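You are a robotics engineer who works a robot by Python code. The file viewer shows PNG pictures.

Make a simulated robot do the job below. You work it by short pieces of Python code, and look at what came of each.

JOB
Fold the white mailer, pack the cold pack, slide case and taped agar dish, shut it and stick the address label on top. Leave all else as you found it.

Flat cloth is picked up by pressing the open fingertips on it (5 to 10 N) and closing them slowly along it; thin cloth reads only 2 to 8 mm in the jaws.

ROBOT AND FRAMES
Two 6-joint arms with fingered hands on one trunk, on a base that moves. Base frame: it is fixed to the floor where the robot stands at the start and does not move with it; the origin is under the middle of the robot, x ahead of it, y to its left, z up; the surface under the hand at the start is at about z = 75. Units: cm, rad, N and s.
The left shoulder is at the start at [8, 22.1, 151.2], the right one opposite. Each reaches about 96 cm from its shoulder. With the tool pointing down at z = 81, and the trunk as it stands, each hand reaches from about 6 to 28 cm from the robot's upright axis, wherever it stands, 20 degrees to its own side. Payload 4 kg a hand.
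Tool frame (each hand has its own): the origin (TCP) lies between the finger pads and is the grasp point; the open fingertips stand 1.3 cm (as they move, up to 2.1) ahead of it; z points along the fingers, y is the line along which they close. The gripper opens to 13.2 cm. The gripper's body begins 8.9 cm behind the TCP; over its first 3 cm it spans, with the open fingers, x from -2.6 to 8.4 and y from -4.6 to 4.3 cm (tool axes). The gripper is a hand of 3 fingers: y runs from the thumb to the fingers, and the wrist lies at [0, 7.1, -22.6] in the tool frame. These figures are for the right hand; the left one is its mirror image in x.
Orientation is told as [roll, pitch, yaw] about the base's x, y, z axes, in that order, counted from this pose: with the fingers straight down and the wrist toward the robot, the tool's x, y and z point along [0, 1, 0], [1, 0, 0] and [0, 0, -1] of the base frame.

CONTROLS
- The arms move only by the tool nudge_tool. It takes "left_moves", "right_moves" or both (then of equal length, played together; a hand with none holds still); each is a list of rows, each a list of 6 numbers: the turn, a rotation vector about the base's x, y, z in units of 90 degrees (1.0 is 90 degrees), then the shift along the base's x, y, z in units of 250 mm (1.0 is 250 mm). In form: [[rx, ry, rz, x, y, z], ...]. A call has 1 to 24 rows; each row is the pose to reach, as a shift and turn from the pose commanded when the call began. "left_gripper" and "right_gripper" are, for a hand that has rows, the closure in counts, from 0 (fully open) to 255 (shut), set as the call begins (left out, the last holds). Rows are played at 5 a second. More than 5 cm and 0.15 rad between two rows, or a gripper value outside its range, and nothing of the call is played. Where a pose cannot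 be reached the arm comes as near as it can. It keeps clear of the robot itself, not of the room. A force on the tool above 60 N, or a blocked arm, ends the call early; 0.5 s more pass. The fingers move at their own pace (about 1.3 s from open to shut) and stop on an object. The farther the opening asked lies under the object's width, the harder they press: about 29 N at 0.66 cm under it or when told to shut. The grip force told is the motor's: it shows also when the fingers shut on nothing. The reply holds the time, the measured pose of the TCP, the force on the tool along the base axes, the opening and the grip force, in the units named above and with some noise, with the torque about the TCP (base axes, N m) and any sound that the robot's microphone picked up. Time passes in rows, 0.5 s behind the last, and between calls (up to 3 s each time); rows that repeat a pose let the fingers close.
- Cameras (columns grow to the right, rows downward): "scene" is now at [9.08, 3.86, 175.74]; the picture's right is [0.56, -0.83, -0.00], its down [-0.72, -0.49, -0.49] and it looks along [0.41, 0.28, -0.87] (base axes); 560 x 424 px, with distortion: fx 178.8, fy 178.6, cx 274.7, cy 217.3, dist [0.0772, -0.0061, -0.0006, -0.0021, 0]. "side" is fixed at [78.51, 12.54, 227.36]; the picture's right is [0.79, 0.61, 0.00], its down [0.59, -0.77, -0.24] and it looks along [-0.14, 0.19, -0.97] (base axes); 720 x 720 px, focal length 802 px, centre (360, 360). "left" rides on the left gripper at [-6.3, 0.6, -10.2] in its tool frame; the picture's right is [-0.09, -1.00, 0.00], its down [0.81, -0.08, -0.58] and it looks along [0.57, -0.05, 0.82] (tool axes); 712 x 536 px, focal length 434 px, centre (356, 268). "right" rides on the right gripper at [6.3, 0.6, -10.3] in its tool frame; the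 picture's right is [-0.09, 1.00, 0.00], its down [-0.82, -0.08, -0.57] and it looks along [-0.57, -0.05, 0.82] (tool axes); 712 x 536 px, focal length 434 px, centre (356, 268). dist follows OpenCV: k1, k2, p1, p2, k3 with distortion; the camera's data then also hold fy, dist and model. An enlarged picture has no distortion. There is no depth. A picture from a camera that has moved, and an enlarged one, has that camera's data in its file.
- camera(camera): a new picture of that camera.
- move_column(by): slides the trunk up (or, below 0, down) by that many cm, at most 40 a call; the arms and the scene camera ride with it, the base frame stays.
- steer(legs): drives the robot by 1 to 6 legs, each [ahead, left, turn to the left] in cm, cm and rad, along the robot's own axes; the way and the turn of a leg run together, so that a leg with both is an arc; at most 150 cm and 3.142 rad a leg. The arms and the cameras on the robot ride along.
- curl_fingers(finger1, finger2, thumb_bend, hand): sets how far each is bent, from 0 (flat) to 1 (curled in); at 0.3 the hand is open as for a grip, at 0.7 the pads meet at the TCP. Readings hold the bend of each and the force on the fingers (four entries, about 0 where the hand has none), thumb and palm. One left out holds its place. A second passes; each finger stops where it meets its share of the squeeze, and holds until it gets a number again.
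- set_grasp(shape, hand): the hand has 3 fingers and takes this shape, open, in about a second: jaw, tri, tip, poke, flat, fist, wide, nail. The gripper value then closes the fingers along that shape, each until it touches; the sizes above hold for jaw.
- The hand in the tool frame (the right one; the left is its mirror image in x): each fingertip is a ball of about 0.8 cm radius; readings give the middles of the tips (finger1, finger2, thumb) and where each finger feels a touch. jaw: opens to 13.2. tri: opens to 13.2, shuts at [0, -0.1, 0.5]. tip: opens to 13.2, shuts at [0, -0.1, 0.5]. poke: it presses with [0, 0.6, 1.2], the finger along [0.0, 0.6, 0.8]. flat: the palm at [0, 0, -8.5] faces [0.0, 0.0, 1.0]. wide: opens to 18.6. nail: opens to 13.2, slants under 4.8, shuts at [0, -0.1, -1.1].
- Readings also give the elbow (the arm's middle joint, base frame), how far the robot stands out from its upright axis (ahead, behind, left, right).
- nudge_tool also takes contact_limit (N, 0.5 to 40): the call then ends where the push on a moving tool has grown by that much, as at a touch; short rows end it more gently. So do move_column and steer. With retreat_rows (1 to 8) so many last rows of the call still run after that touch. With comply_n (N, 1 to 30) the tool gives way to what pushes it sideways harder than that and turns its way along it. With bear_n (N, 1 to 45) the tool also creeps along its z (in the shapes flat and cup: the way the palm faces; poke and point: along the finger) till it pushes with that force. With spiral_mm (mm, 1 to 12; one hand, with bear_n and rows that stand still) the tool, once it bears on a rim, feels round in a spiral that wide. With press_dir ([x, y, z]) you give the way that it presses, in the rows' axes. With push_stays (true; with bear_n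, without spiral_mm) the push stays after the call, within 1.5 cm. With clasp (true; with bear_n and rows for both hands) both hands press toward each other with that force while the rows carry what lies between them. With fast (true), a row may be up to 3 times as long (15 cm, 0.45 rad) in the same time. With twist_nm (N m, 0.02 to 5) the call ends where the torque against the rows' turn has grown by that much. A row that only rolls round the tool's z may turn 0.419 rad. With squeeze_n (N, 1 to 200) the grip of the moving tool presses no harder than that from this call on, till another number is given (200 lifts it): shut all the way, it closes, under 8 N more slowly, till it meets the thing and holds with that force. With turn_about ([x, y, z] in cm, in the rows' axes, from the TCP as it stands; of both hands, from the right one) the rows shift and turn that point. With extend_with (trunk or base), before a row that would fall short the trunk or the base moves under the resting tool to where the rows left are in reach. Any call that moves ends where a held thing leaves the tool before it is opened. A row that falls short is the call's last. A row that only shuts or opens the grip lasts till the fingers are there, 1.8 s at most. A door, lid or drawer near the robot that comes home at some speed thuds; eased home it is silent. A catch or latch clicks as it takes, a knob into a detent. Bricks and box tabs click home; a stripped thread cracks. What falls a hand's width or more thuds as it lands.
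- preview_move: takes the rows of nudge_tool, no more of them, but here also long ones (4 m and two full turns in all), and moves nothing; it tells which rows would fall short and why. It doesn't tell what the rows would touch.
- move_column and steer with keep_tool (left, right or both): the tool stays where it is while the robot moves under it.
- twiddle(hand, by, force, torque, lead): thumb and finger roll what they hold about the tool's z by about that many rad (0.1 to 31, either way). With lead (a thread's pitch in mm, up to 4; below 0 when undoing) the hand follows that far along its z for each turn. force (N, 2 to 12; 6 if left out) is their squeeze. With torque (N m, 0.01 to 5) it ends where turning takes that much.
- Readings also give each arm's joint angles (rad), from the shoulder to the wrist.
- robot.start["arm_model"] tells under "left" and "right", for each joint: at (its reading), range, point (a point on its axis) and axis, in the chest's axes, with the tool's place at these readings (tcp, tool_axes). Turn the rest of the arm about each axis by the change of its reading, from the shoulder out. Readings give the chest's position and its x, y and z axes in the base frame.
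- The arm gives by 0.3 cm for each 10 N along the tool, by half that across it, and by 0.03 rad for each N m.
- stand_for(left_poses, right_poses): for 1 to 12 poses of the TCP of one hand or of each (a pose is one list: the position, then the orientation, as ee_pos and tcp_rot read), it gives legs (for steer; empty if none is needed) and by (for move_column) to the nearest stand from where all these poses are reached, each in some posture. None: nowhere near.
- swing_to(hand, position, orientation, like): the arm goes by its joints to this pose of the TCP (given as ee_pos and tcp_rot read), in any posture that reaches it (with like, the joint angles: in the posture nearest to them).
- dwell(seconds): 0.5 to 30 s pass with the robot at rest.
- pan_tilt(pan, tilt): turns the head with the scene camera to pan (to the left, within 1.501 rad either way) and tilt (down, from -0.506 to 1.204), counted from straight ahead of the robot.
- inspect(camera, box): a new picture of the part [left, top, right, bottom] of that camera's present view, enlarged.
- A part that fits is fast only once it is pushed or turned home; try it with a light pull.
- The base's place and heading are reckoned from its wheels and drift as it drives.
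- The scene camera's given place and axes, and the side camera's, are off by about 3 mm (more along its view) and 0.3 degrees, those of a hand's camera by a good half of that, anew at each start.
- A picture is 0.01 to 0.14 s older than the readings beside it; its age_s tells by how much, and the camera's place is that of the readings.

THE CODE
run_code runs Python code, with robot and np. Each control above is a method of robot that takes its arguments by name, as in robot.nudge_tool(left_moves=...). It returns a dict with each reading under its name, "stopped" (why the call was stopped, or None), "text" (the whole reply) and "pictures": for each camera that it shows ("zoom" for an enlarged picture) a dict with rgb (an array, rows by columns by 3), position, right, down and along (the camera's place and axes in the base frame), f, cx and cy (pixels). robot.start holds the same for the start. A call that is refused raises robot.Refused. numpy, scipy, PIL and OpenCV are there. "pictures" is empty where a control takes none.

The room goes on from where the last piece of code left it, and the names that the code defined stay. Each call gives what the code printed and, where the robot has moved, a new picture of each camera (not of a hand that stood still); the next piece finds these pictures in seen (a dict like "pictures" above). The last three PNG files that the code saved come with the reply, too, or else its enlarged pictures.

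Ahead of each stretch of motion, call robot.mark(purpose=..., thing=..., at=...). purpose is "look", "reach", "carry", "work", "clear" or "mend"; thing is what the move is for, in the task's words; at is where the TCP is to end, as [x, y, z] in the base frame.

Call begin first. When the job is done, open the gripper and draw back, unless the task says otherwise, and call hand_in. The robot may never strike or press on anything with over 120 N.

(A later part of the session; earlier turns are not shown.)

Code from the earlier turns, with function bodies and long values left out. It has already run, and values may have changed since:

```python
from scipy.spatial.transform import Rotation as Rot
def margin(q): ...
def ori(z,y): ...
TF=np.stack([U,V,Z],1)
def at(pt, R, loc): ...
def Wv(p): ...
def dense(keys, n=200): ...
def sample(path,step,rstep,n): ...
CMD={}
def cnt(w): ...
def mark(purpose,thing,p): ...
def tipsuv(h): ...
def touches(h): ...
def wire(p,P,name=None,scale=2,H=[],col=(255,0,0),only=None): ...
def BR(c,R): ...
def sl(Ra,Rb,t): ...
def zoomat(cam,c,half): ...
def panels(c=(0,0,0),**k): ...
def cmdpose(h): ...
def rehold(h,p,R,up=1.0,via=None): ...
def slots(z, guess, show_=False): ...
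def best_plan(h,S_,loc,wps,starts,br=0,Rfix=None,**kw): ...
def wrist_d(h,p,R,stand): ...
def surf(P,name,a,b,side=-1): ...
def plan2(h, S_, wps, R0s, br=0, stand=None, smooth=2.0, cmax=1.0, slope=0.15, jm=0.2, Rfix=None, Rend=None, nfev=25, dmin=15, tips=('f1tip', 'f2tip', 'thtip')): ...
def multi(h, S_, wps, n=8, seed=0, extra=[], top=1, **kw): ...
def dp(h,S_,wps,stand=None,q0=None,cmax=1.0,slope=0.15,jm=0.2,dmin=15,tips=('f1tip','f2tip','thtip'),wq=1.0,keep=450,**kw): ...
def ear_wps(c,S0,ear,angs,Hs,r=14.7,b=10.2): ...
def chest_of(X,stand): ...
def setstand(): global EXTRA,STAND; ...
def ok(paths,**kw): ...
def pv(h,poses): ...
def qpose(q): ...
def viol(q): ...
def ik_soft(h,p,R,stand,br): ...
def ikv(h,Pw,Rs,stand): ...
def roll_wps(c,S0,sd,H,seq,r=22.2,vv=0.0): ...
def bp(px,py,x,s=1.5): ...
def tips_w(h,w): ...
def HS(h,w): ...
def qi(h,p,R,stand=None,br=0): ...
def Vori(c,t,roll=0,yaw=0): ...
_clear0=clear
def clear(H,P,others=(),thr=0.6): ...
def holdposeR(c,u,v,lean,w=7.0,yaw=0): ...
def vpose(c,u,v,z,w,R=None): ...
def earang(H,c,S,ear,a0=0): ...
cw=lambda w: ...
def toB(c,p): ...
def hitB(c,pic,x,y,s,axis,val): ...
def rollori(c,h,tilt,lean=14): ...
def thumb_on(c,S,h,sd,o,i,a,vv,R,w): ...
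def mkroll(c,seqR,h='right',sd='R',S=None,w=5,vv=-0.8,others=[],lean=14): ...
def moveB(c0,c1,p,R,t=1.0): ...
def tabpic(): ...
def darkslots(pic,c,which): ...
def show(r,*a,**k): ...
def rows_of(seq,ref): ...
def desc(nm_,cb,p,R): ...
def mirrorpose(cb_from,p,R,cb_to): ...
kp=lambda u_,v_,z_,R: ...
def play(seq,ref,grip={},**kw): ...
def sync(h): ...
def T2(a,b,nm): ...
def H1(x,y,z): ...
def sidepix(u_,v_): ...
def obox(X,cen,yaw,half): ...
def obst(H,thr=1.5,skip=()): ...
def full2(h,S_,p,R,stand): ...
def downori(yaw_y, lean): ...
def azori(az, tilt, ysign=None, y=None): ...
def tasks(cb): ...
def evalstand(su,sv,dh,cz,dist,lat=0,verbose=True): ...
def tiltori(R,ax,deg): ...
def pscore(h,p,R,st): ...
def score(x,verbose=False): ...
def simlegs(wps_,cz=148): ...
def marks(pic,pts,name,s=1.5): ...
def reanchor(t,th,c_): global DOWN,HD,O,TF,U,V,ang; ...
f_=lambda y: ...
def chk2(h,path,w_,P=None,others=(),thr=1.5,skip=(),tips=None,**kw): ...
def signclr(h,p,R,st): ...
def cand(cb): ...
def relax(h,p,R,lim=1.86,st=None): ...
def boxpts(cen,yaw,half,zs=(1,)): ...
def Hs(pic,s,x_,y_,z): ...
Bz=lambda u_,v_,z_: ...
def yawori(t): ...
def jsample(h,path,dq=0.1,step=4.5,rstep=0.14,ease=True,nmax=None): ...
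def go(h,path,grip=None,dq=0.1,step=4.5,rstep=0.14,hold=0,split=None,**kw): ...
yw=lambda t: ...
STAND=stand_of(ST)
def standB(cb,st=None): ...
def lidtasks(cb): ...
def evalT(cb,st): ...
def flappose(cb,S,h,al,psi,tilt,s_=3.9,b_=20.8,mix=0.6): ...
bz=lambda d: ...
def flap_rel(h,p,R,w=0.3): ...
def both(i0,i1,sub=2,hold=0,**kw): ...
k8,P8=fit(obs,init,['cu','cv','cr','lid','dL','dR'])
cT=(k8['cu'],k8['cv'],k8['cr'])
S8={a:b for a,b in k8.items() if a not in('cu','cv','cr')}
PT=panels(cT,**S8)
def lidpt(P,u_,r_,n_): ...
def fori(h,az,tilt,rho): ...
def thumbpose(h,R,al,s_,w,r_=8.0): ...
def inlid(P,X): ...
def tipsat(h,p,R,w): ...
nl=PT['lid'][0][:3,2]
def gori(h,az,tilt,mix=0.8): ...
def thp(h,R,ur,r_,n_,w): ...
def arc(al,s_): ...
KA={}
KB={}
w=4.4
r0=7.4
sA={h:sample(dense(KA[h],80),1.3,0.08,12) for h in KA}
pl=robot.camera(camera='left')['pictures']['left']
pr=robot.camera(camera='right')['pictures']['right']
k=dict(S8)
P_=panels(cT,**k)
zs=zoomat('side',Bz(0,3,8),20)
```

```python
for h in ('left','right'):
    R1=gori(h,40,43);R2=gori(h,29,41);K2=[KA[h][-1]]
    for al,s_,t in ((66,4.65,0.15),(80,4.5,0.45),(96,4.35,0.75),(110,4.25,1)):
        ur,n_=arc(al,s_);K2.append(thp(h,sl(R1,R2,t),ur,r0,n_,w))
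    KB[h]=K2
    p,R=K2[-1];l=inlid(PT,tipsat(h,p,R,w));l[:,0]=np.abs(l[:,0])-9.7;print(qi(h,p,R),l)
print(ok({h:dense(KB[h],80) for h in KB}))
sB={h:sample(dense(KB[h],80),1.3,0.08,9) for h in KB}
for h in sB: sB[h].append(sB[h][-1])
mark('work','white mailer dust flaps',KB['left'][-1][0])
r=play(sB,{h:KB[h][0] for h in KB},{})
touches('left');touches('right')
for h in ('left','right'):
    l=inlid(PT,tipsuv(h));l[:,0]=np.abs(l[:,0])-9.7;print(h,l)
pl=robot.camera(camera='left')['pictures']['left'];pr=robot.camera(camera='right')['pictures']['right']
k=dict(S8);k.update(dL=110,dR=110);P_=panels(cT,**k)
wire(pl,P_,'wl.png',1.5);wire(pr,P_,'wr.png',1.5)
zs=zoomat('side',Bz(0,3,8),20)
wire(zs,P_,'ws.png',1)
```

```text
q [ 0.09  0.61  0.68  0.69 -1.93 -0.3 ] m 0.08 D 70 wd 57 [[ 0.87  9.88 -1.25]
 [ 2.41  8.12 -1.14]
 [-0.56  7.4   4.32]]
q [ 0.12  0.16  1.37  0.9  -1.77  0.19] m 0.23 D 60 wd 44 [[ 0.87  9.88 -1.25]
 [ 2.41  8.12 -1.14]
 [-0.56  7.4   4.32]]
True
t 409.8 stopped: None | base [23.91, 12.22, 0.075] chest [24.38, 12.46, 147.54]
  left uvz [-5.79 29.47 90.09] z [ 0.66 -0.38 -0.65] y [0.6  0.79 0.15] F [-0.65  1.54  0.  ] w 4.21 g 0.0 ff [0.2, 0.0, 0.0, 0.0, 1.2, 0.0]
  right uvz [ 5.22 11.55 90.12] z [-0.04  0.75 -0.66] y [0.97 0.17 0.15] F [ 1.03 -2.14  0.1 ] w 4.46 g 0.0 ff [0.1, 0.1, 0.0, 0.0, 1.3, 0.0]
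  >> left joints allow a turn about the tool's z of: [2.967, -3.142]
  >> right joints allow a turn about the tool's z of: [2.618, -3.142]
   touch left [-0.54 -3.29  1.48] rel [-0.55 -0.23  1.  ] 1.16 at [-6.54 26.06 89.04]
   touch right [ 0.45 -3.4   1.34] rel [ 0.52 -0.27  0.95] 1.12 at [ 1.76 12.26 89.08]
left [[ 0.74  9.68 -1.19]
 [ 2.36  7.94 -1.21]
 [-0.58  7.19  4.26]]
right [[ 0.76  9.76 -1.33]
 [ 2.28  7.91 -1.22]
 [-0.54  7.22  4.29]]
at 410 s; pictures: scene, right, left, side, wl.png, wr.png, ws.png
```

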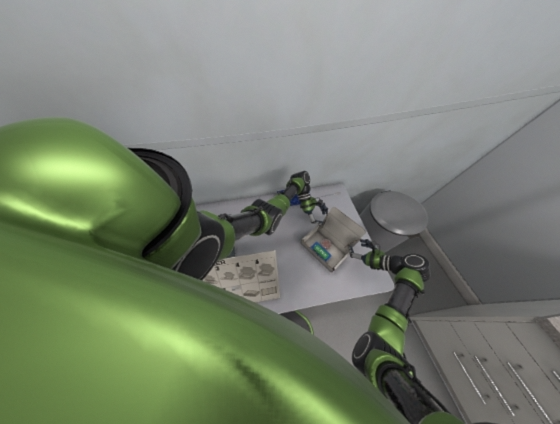

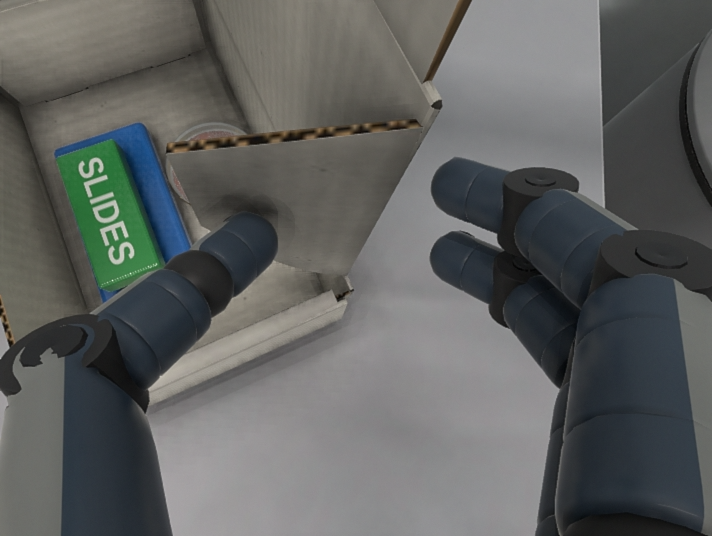

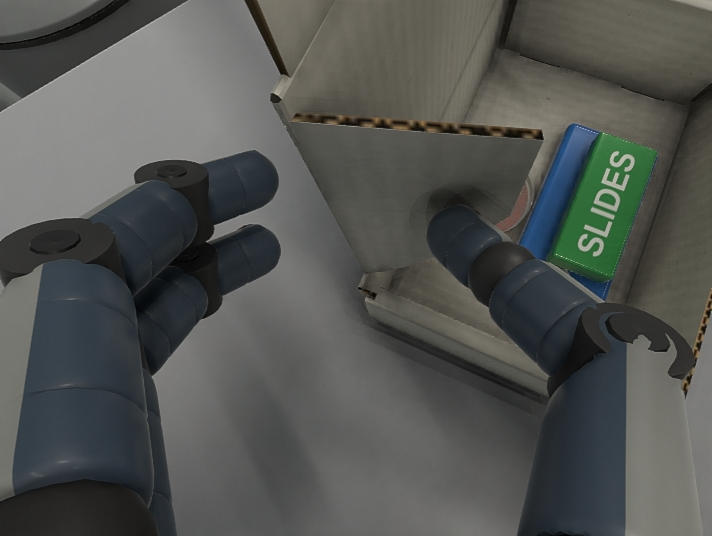

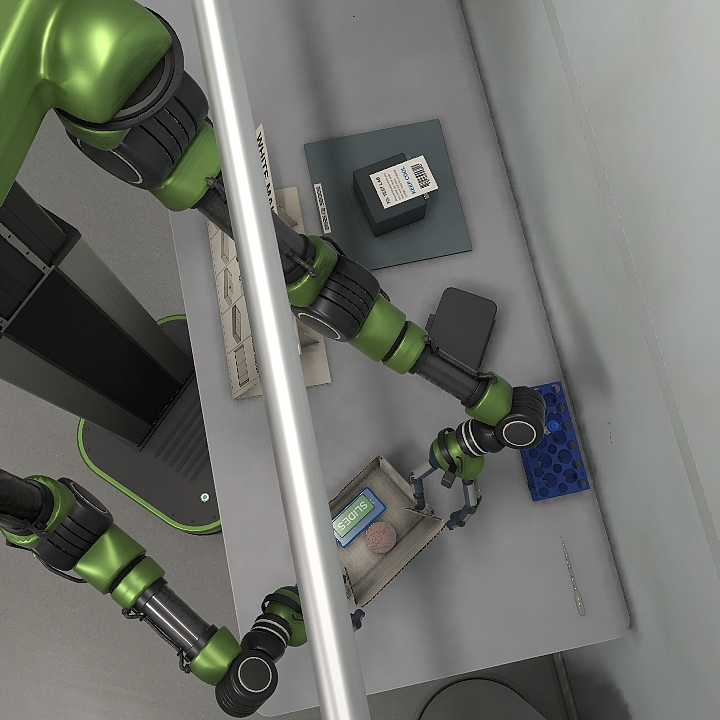

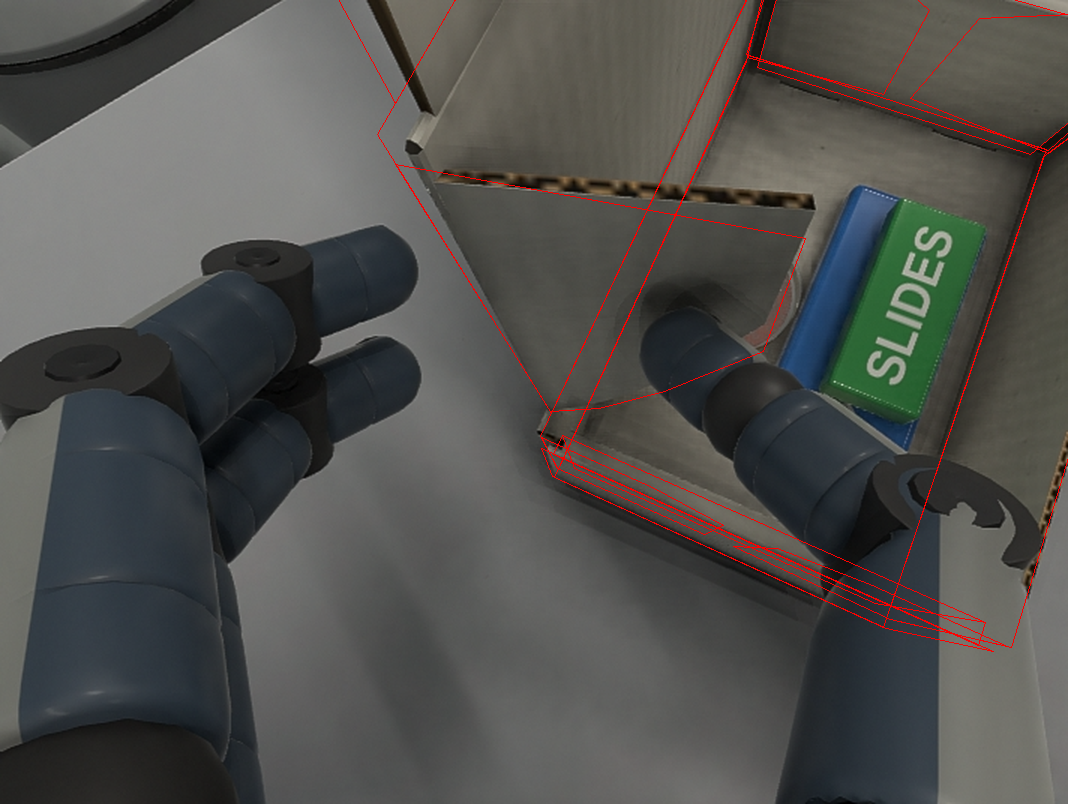

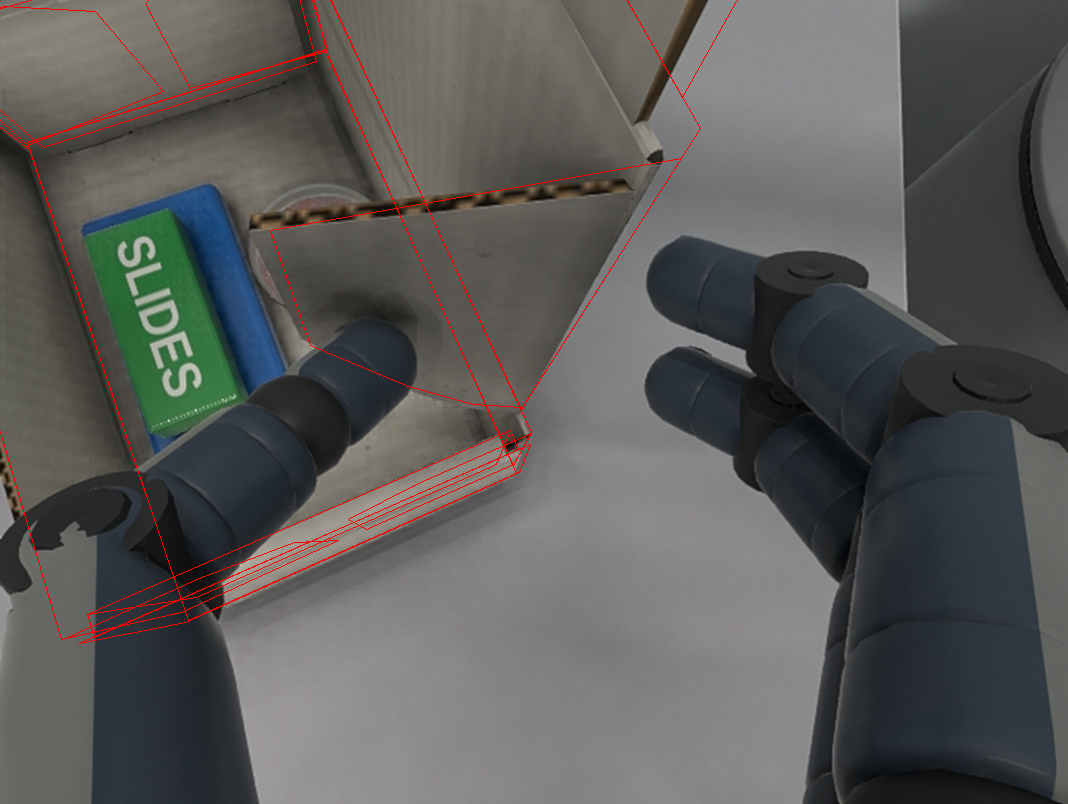

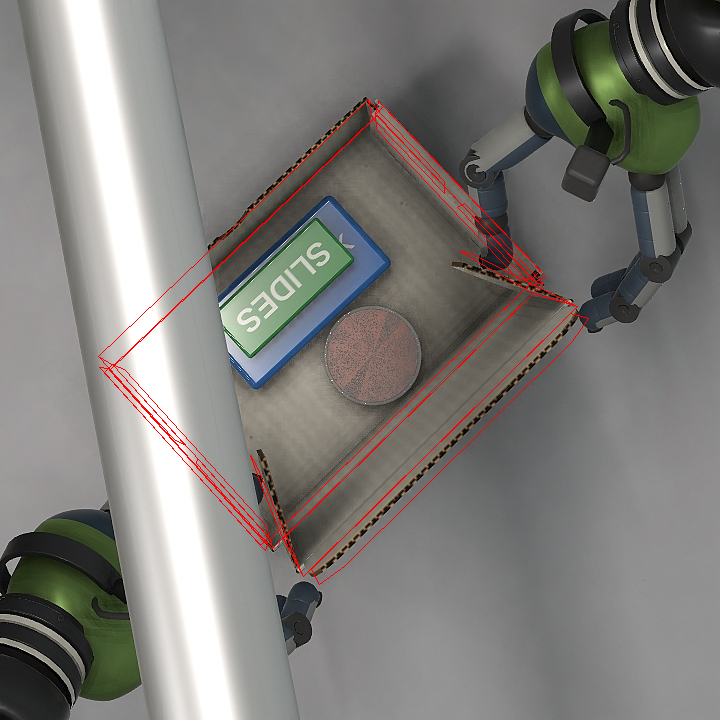

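```python
def arc2(al,s_,o=1.15):
    a=np.radians(al);return s_*np.cos(a)+o*np.sin(a),s_*np.sin(a)-o*np.cos(a)
w=3.6;KC={}
for h in ('left','right'):
    R2=gori(h,29,41);K2=[CMD[h]]
    for al,s_ in ((122,4.05),(134,4.0),(146,3.9)):
        ur,n_=arc2(al,s_);K2.append(thp(h,R2,ur,r0,n_+0.15,w))
    KC[h]=K2
    for p,R in K2:
        l=inlid(PT,tipsat(h,p,R,w));l[:,0]=np.abs(l[:,0])-9.7;print(qi(h,p,R),l.ravel())
    k=dict(S8);k.update(dL=146,dR=146,lid=-3);print(_clear0(full2(h,HS(h,w),p,R,STAND),panels(cT,**k),(),1.0))
sC={h:sample(dense(KC[h],80),1.3,0.08,5) for h in KC}
for h in sC: sC[h].append(sC[h][-1])
r=play(sC,{h:KC[h][0] for h in KC},{'left':cw(w),'right':cnt(w)},squeeze_n=200)
touches('left');touches('right')
for h in ('left','right'):
    l=inlid(PT,tipsuv(h));l[:,0]=np.abs(l[:,0])-9.7;print(h,l)
pl=robot.camera(camera='left')['pictures']['left'];pr=robot.camera(camera='right')['pictures']['right']
k=dict(S8);k.update(dL=146,dR=146,lid=-3);P_=panels(cT,**k)
wire(pl,P_,'wl.png',1.5);wire(pr,P_,'wr.png',1.5)
zs=zoomat('side',Bz(0,3,8),20)
wire(zs,P_,'ws.png',1)
```

```text
q [ 0.09  0.61  0.68  0.69 -1.93 -0.3 ] m 0.08 D 70 wd 57 [ 0.73  9.78 -0.89  2.27  8.02 -0.79 -0.42  7.51  3.96]
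q [ 0.08  0.59  0.72  0.7  -1.93 -0.28] m 0.08 D 70 wd 56 [-0.03  9.67 -0.66  1.51  7.91 -0.55 -1.17  7.4   4.19]
q [ 0.07  0.59  0.7   0.71 -1.92 -0.28] m 0.09 D 70 wd 56 [-0.81  9.67 -1.02  0.73  7.91 -0.92 -1.95  7.4   3.83]
q [ 0.05  0.61  0.67  0.71 -1.89 -0.28] m 0.11 D 70 wd 57 [-1.45  9.67 -1.57  0.09  7.91 -1.46 -2.59  7.4   3.28]
{'f1-lid': 0.9, 'f1tip-lid': 0.9, 'f2-lid': 1.0, 'f2tip-lid': 0.8, 'f1-dL': 0.9, 'f2-dL': 1.0, 'f2tip-dL': 0.8, 'th-dL': 1.0, 'thtip-dL': 0.2}
q [ 0.12  0.16  1.37  0.9  -1.77  0.19] m 0.23 D 60 wd 44 [ 0.73  9.78 -0.89  2.27  8.02 -0.79 -0.42  7.51  3.96]
q [ 0.1   0.15  1.38  0.91 -1.76  0.2 ] m 0.25 D 60 wd 44 [-0.03  9.67 -0.66  1.51  7.91 -0.55 -1.17  7.4   4.19]
q [ 0.08  0.17  1.36  0.91 -1.74  0.21] m 0.26 D 61 wd 44 [-0.81  9.67 -1.02  0.73  7.91 -0.92 -1.95  7.4   3.83]
q [ 0.07  0.18  1.33  0.91 -1.73  0.21] m 0.28 D 61 wd 45 [-1.45  9.67 -1.57  0.09  7.91 -1.46 -2.59  7.4   3.28]
{'f1-lid': 0.9, 'f1tip-lid': 0.9, 'f2-lid': 1.0, 'f2tip-lid': 0.8, 'f1-dR': 0.9, 'f2-dR': 1.0, 'f2tip-dR': 0.8, 'th-dR': 1.0, 'thtip-dR': 0.2}
t 411.6 stopped: None | base [23.91, 12.22, 0.075] chest [24.42, 12.45, 147.54]
  left uvz [-3.91 28.08 89.93] z [ 0.66 -0.38 -0.65] y [0.6  0.79 0.15] F [-1.08  1.58  0.1 ] w 2.26 g 5.3 ff [0.8, 1.6, 0.0, 0.1, 2.5, 0.1]
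  right uvz [ 4.72 13.61 90.05] z [-0.03  0.75 -0.66] y [0.97 0.17 0.15] F [ 2.49 -2.48  0.7 ] w 2.26 g 4.9 ff [0.2, 1.3, 0.0, 0.0, 2.0, 0.0]
  >> left joints allow a turn about the tool's z of: [2.967, -3.142]
  >> right joints allow a turn about the tool's z of: [2.618, -3.142]
   touch left [-1.16  0.58 -0.11] rel [ 0.03 -0.52 -0.33] 0.62 at [-3.1  28.01 90.95]
   touch left [ 1.17  0.6  -0.08] rel [ 0.04 -0.57 -0.23] 0.62 at [-4.14 29.15 89.2 ]
   touch left [-0.16 -0.48  0.44] rel [-0.17  0.67  0.53] 0.87 at [-3.84 27.46 89.69]
   touch right [ 1.12  0.6  -0.03] rel [-0.04 -0.71 -0.2 ] 0.74 at [ 5.06 14.4  90.99]
   touch right [-1.15  0.85 -0.06] rel [ 0.09 -0.54 -0.37] 0.66 at [ 5.81 12.98 89.36]
   touch right [ 0.52 -0.9   0.84] rel [0.54 0.15 0.91] 1.07 at [ 3.7  14.42 89.75]
left [[-1.86  9.3  -0.28]
 [-0.26  7.61 -0.21]
 [-1.68  7.99  1.92]]
right [[-1.62  9.47 -0.29]
 [-0.11  7.6  -0.32]
 [-1.54  8.1   1.98]]
at 413 s; pictures: scene, right, left, side, wl.png, wr.png, ws.png
```

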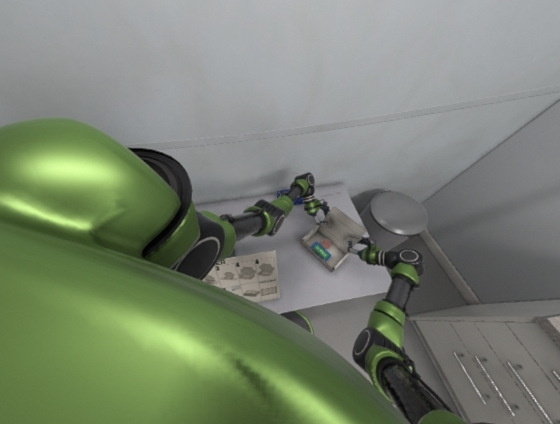

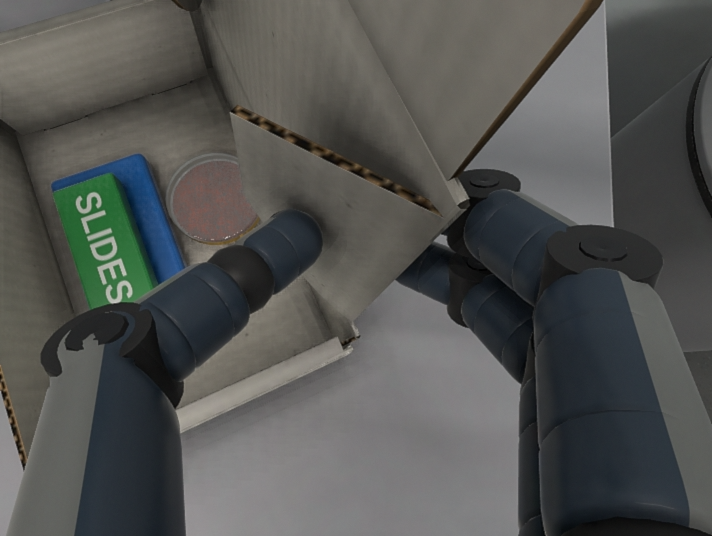

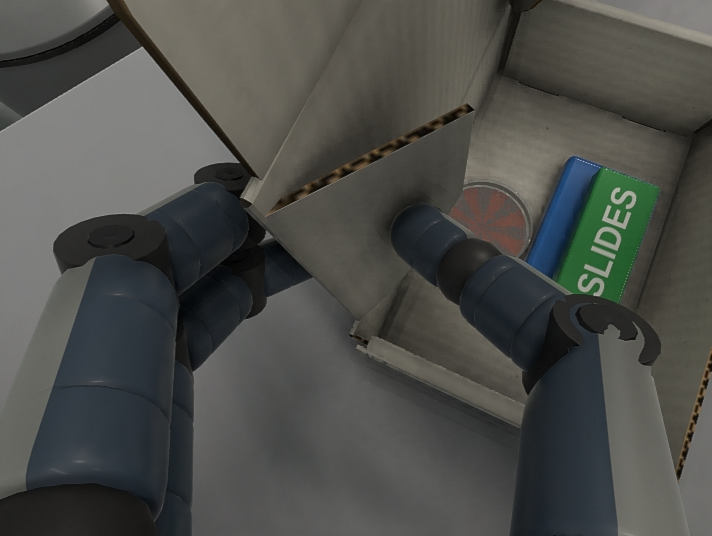

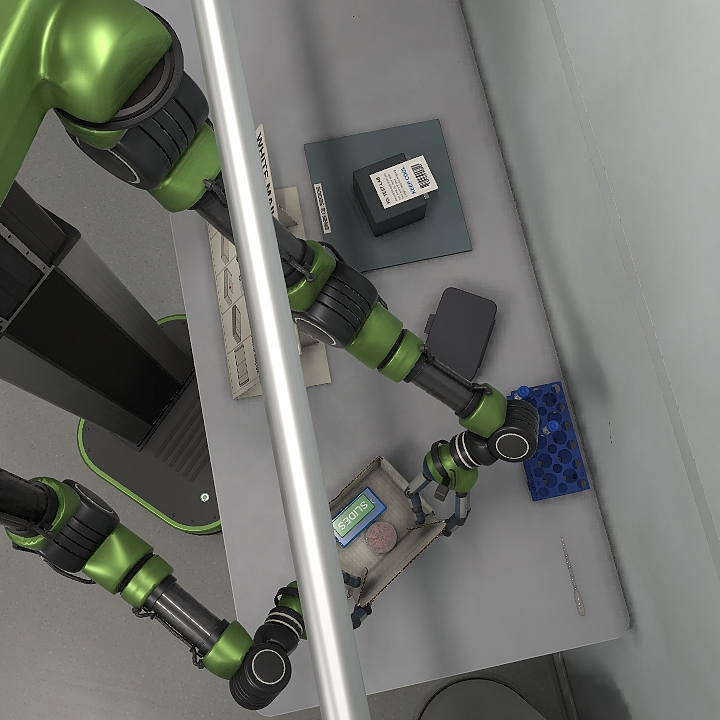

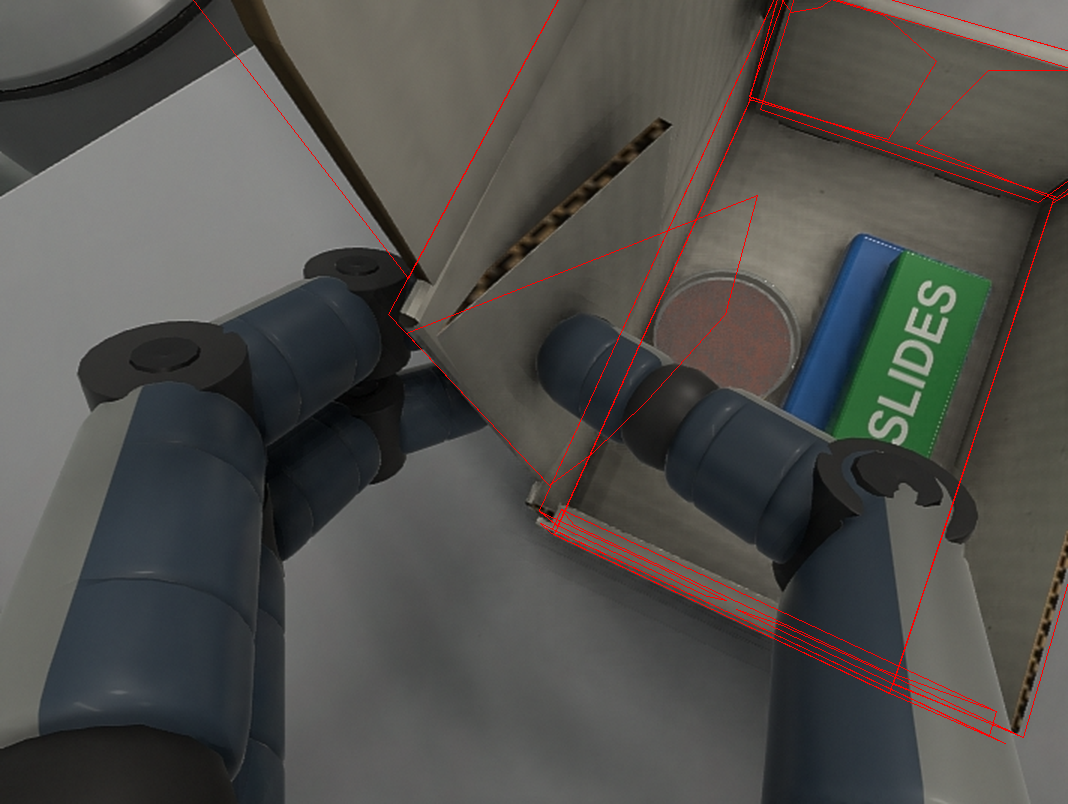

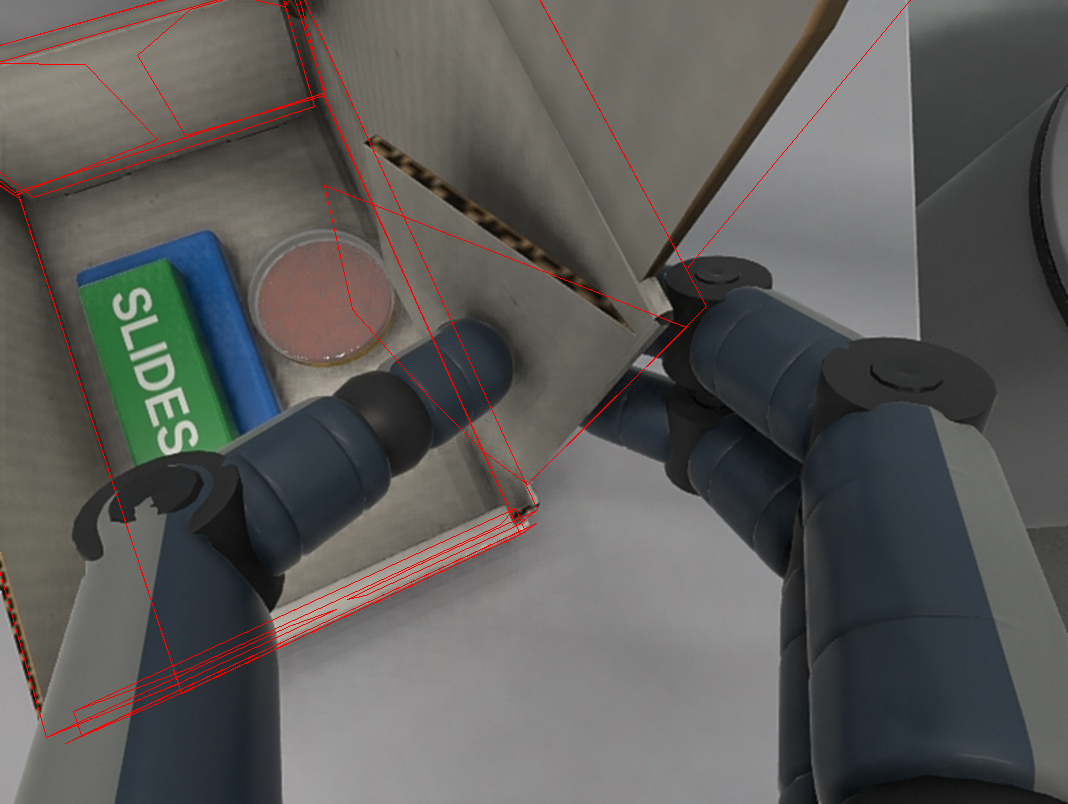

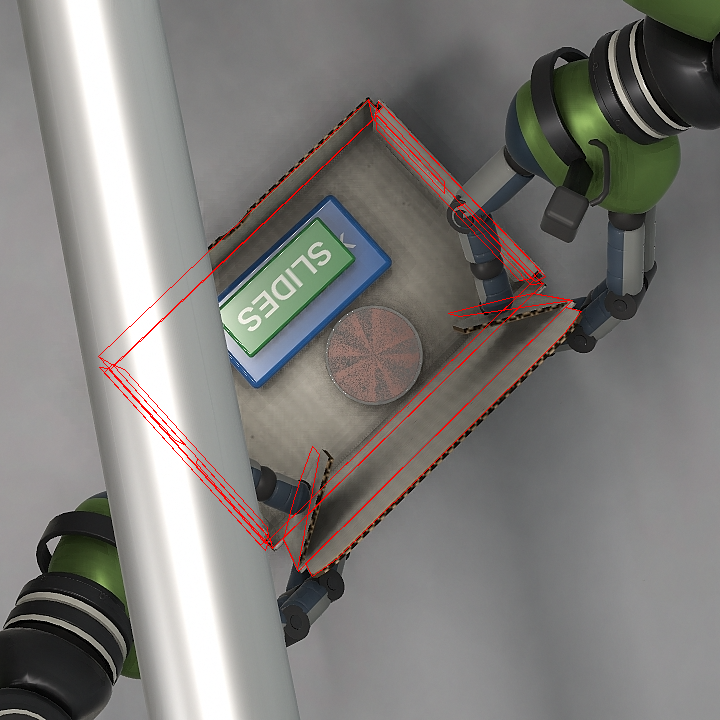

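```python
r=robot.camera(camera='left');pl=r['pictures']['left'];show(r);touches('left');touches('right')
pr=robot.camera(camera='right')['pictures']['right']
k=dict(S8);k.update(dL=170,dR=170,lid=-1);P_=panels(cT,**k)
wire(pl,P_,'wl.png',1.5);wire(pr,P_,'wr.png',1.5)
zs=zoomat('side',Bz(0,3,8),20)
wire(zs,P_,'ws.png',1)
```

```text
Traceback (most recent call last):
  File "code252", line 2, in <module>
    r=robot.camera(camera='left');pl=r['pictures']['left'];show(r);touches('left');touches('right')
                                                           ~~~~^^^
  File "code140", line 3, in show
    _show0(r,*a,**k)
    ~~~~~~^^^^^^^^^^
  File "code9", line 6, in show
    print('t',r['clock'],'stopped:',r['stopped'], '| base',r.get('robot x, y, heading'),'chest',r.get('chest position'))
              ~^^^^^^^^^
KeyError: 'clock'
at 413 s; pictures: none, as the robot has not moved
```

```python
print(r['text'][:500])
pr=robot.camera(camera='right')['pictures']['right']
k=dict(S8);k.update(dL=170,dR=170,lid=-1);P_=panels(cT,**k)
wire(pl,P_,'wl.png',1.5);wire(pr,P_,'wr.png',1.5)
zs=zoomat('side',Bz(0,3,8),20)
wire(zs,P_,'ws.png',1)
```

```text
taken
at 413 s; pictures: wl.png, wr.png, ws.png
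```

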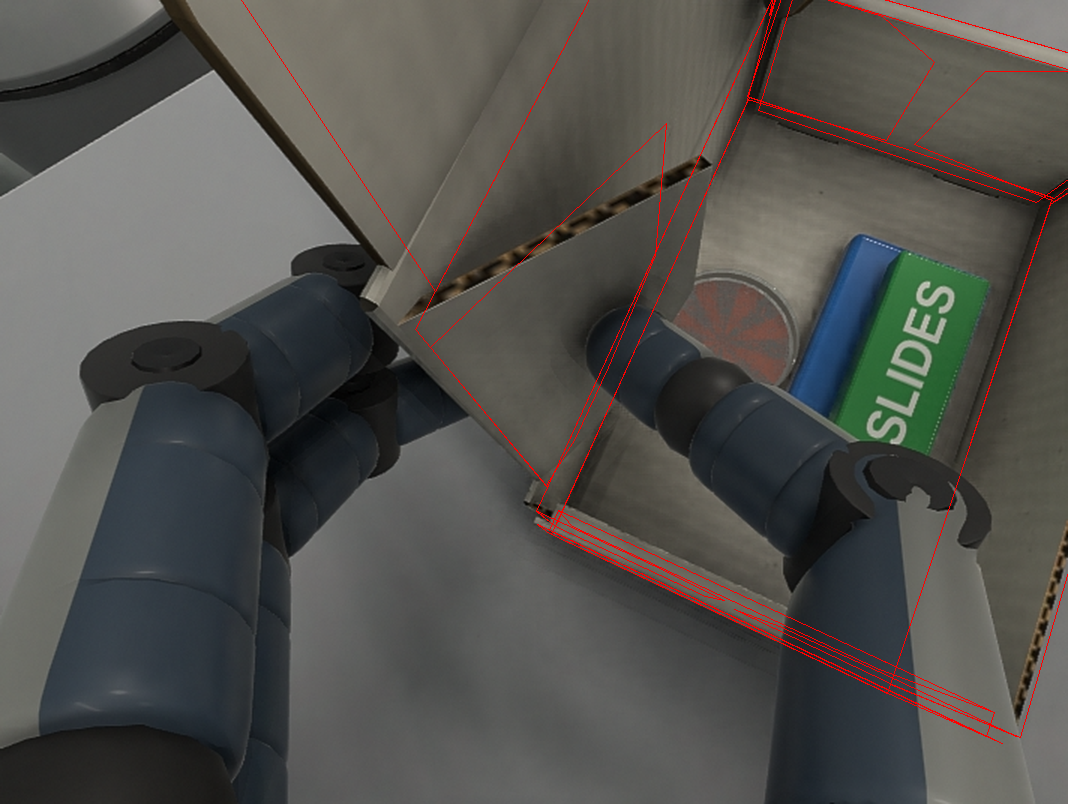

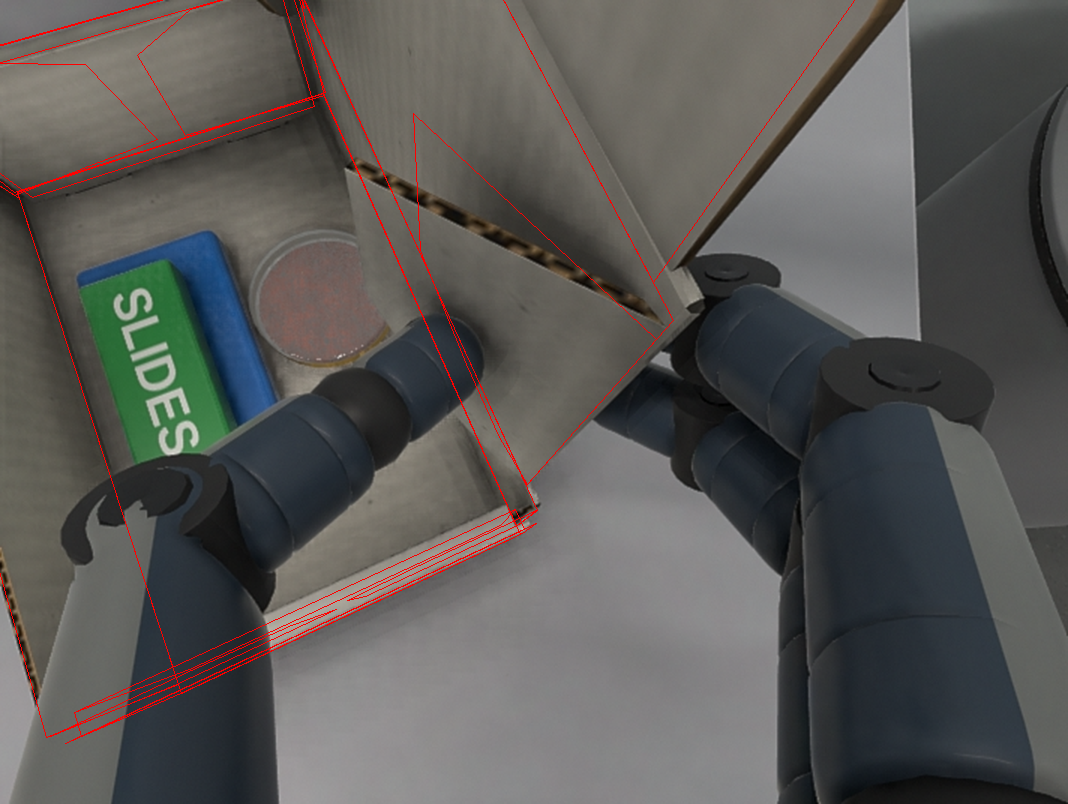

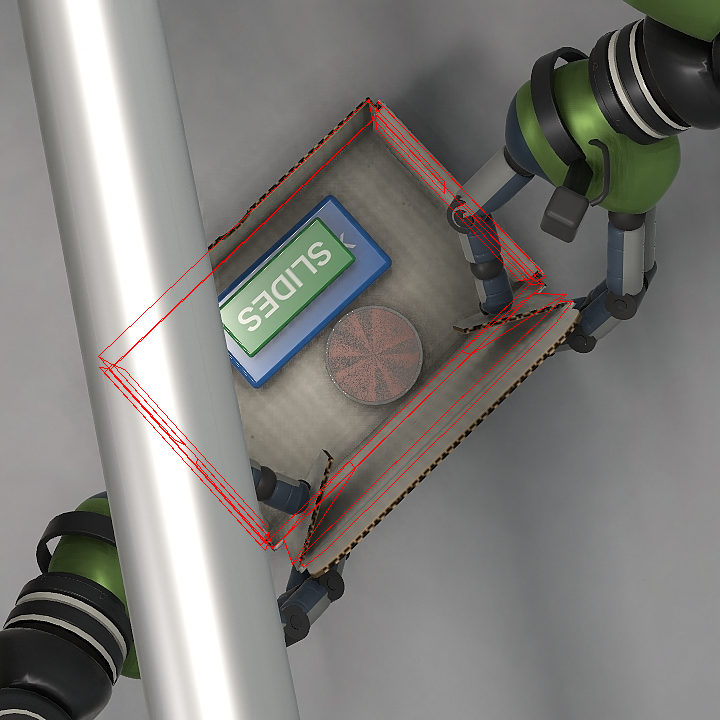

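```python
r=robot.dwell(seconds=1.0);show(r);touches('left');touches('right')
for h in ('left','right'):
    l=inlid(PT,tipsuv(h));l[:,0]=np.abs(l[:,0])-9.7;print(h,l,r[h+'_fingertips'])
pl=robot.camera(camera='left')['pictures']['left'];pr=robot.camera(camera='right')['pictures']['right']
k=dict(S8);k.update(dL=155,dR=155,lid=-3);P_=panels(cT,**k)
wire(pl,P_,'wl.png',1.5);wire(pr,P_,'wr.png',1.5)
```

```text
t 413.8 stopped: None | base [23.91, 12.22, 0.075] chest [24.38, 12.46, 147.54]
  left uvz [-3.94 28.03 89.94] z [ 0.66 -0.38 -0.65] y [0.6  0.79 0.15] F [-0.91  1.07  0.4 ] w 2.08 g 0.4 ff [0.0, 0.7, 0.0, 0.0, 1.1, 0.1]
  right uvz [ 4.69 13.62 90.07] z [-0.03  0.76 -0.65] y [0.97 0.17 0.15] F [ 0.04 -0.36 -0.5 ] w 2.0 g 0.7 ff [0.1, 0.5, 0.0, 0.1, 1.1, 0.0]
   touch left [1.23 0.97 0.27] rel [ 0.01 -0.65 -0.19] 0.68 at [-3.74 29.29 88.99]
   touch left [-0.43 -1.93  1.15] rel [-0.36  0.15  0.75] 0.85 at [-4.14 25.87 89.22]
   touch right [-1.19  1.09  0.12] rel [ 0.06 -0.71 -0.37] 0.8 at [ 6.01 13.14 89.27]
   touch right [ 0.43 -1.81  1.32] rel [ 0.43 -0.01  0.99] 1.08 at [ 2.78 14.58 89.26]
left [[-1.89  9.24 -0.82]
 [-0.28  7.48 -0.7 ]
 [-2.42  7.51  2.57]] [[-1.17, 1.6, 0.53], [1.22, 1.62, 0.46], [-0.07, -2.08, 0.4]]
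right [[-1.78  9.4  -0.75]
 [-0.1   7.61 -0.74]
 [-2.12  7.69  2.5 ]] [[1.2, 1.68, 0.53], [-1.25, 1.8, 0.49], [0.0, -1.8, 0.33]]
at 414 s; pictures: scene, side, wl.png, wr.png
```

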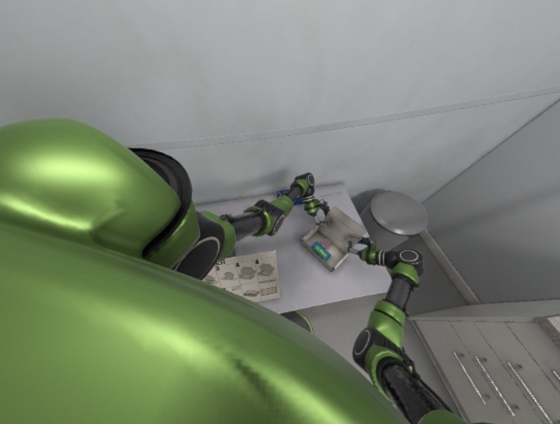

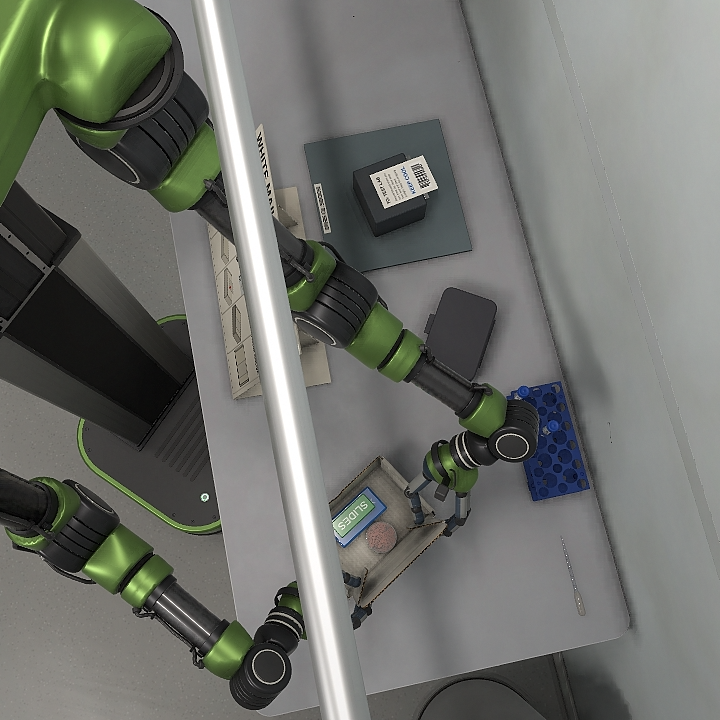

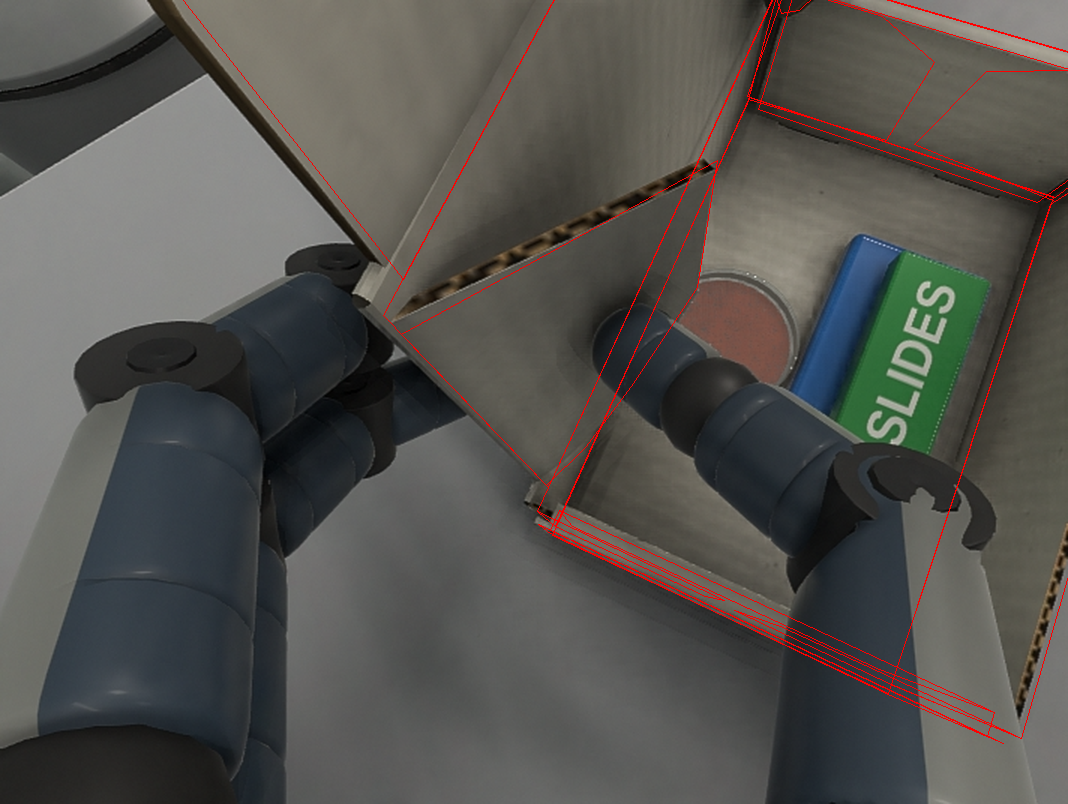

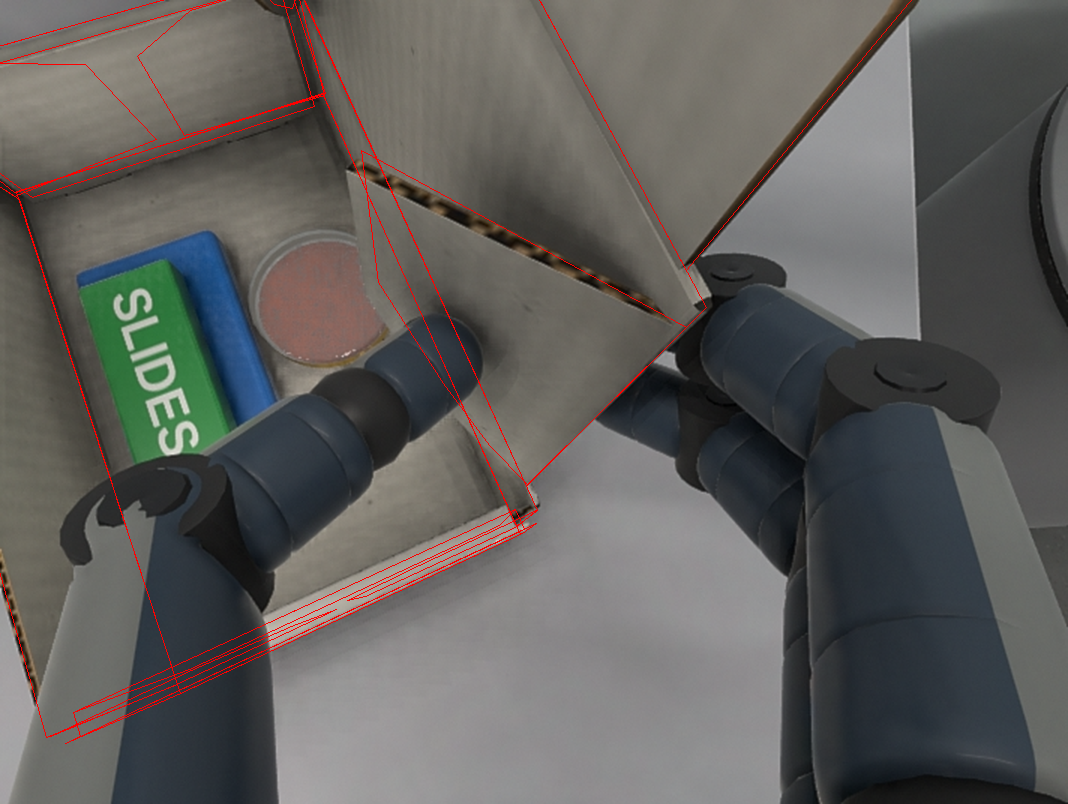

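```python
w=4.4;KD={}
for h in ('left','right'):
    R2=gori(h,29,41)
    KD[h]=[CMD[h],thp(h,R2,-1.9,r0,4.1,w),thp(h,R2,-0.6,r0+0.1,4.45,w),thp(h,gori(h,33,42),0.9,r0+0.3,4.8,w)]
sD={h:sample(dense(KD[h],80),1.3,0.08,6) for h in KD}
mark('clear','white mailer dust flaps',KD['left'][-1][0])
r=play(sD,{h:KD[h][0] for h in KD},{'left':cw(w),'right':cnt(w)},squeeze_n=200)
touches('left');touches('right')
pl=robot.camera(camera='left')['pictures']['left'];pr=robot.camera(camera='right')['pictures']['right']
k=dict(S8);k.update(dL=115,dR=115,lid=-4);P_=panels(cT,**k)
wire(pl,P_,'wl.png',1.5);wire(pr,P_,'wr.png',1.5)
zs=zoomat('side',Bz(0,3,8),20)
wire(zs,P_,'ws.png',1)
```

```text
t 415.5 stopped: None | base [23.91, 12.22, 0.075] chest [24.36, 12.46, 147.54]
  left uvz [-6.92 30.53 90.64] z [ 0.67 -0.32 -0.67] y [0.57 0.8  0.18] F [-0.25 -0.48 -1.2 ] w 4.67 g 0.1 ff [0.1, 0.1, 0.0, 0.0, 0.2, 0.0]
  right uvz [ 5.48 10.02 90.64] z [ 0.02  0.75 -0.67] y [0.97 0.14 0.18] F [-0.26  0.31  0.2 ] w 4.44 g 0.0 ff [0.0, 0.0, 0.1, 0.1, 0.0, 0.0]
  >> left joints allow a turn about the tool's z of: [2.967, -3.142]
  >> right joints allow a turn about the tool's z of: [2.618, -3.142]
at 415 s; pictures: scene, right, left, side, wl.png, wr.png, ws.png
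```

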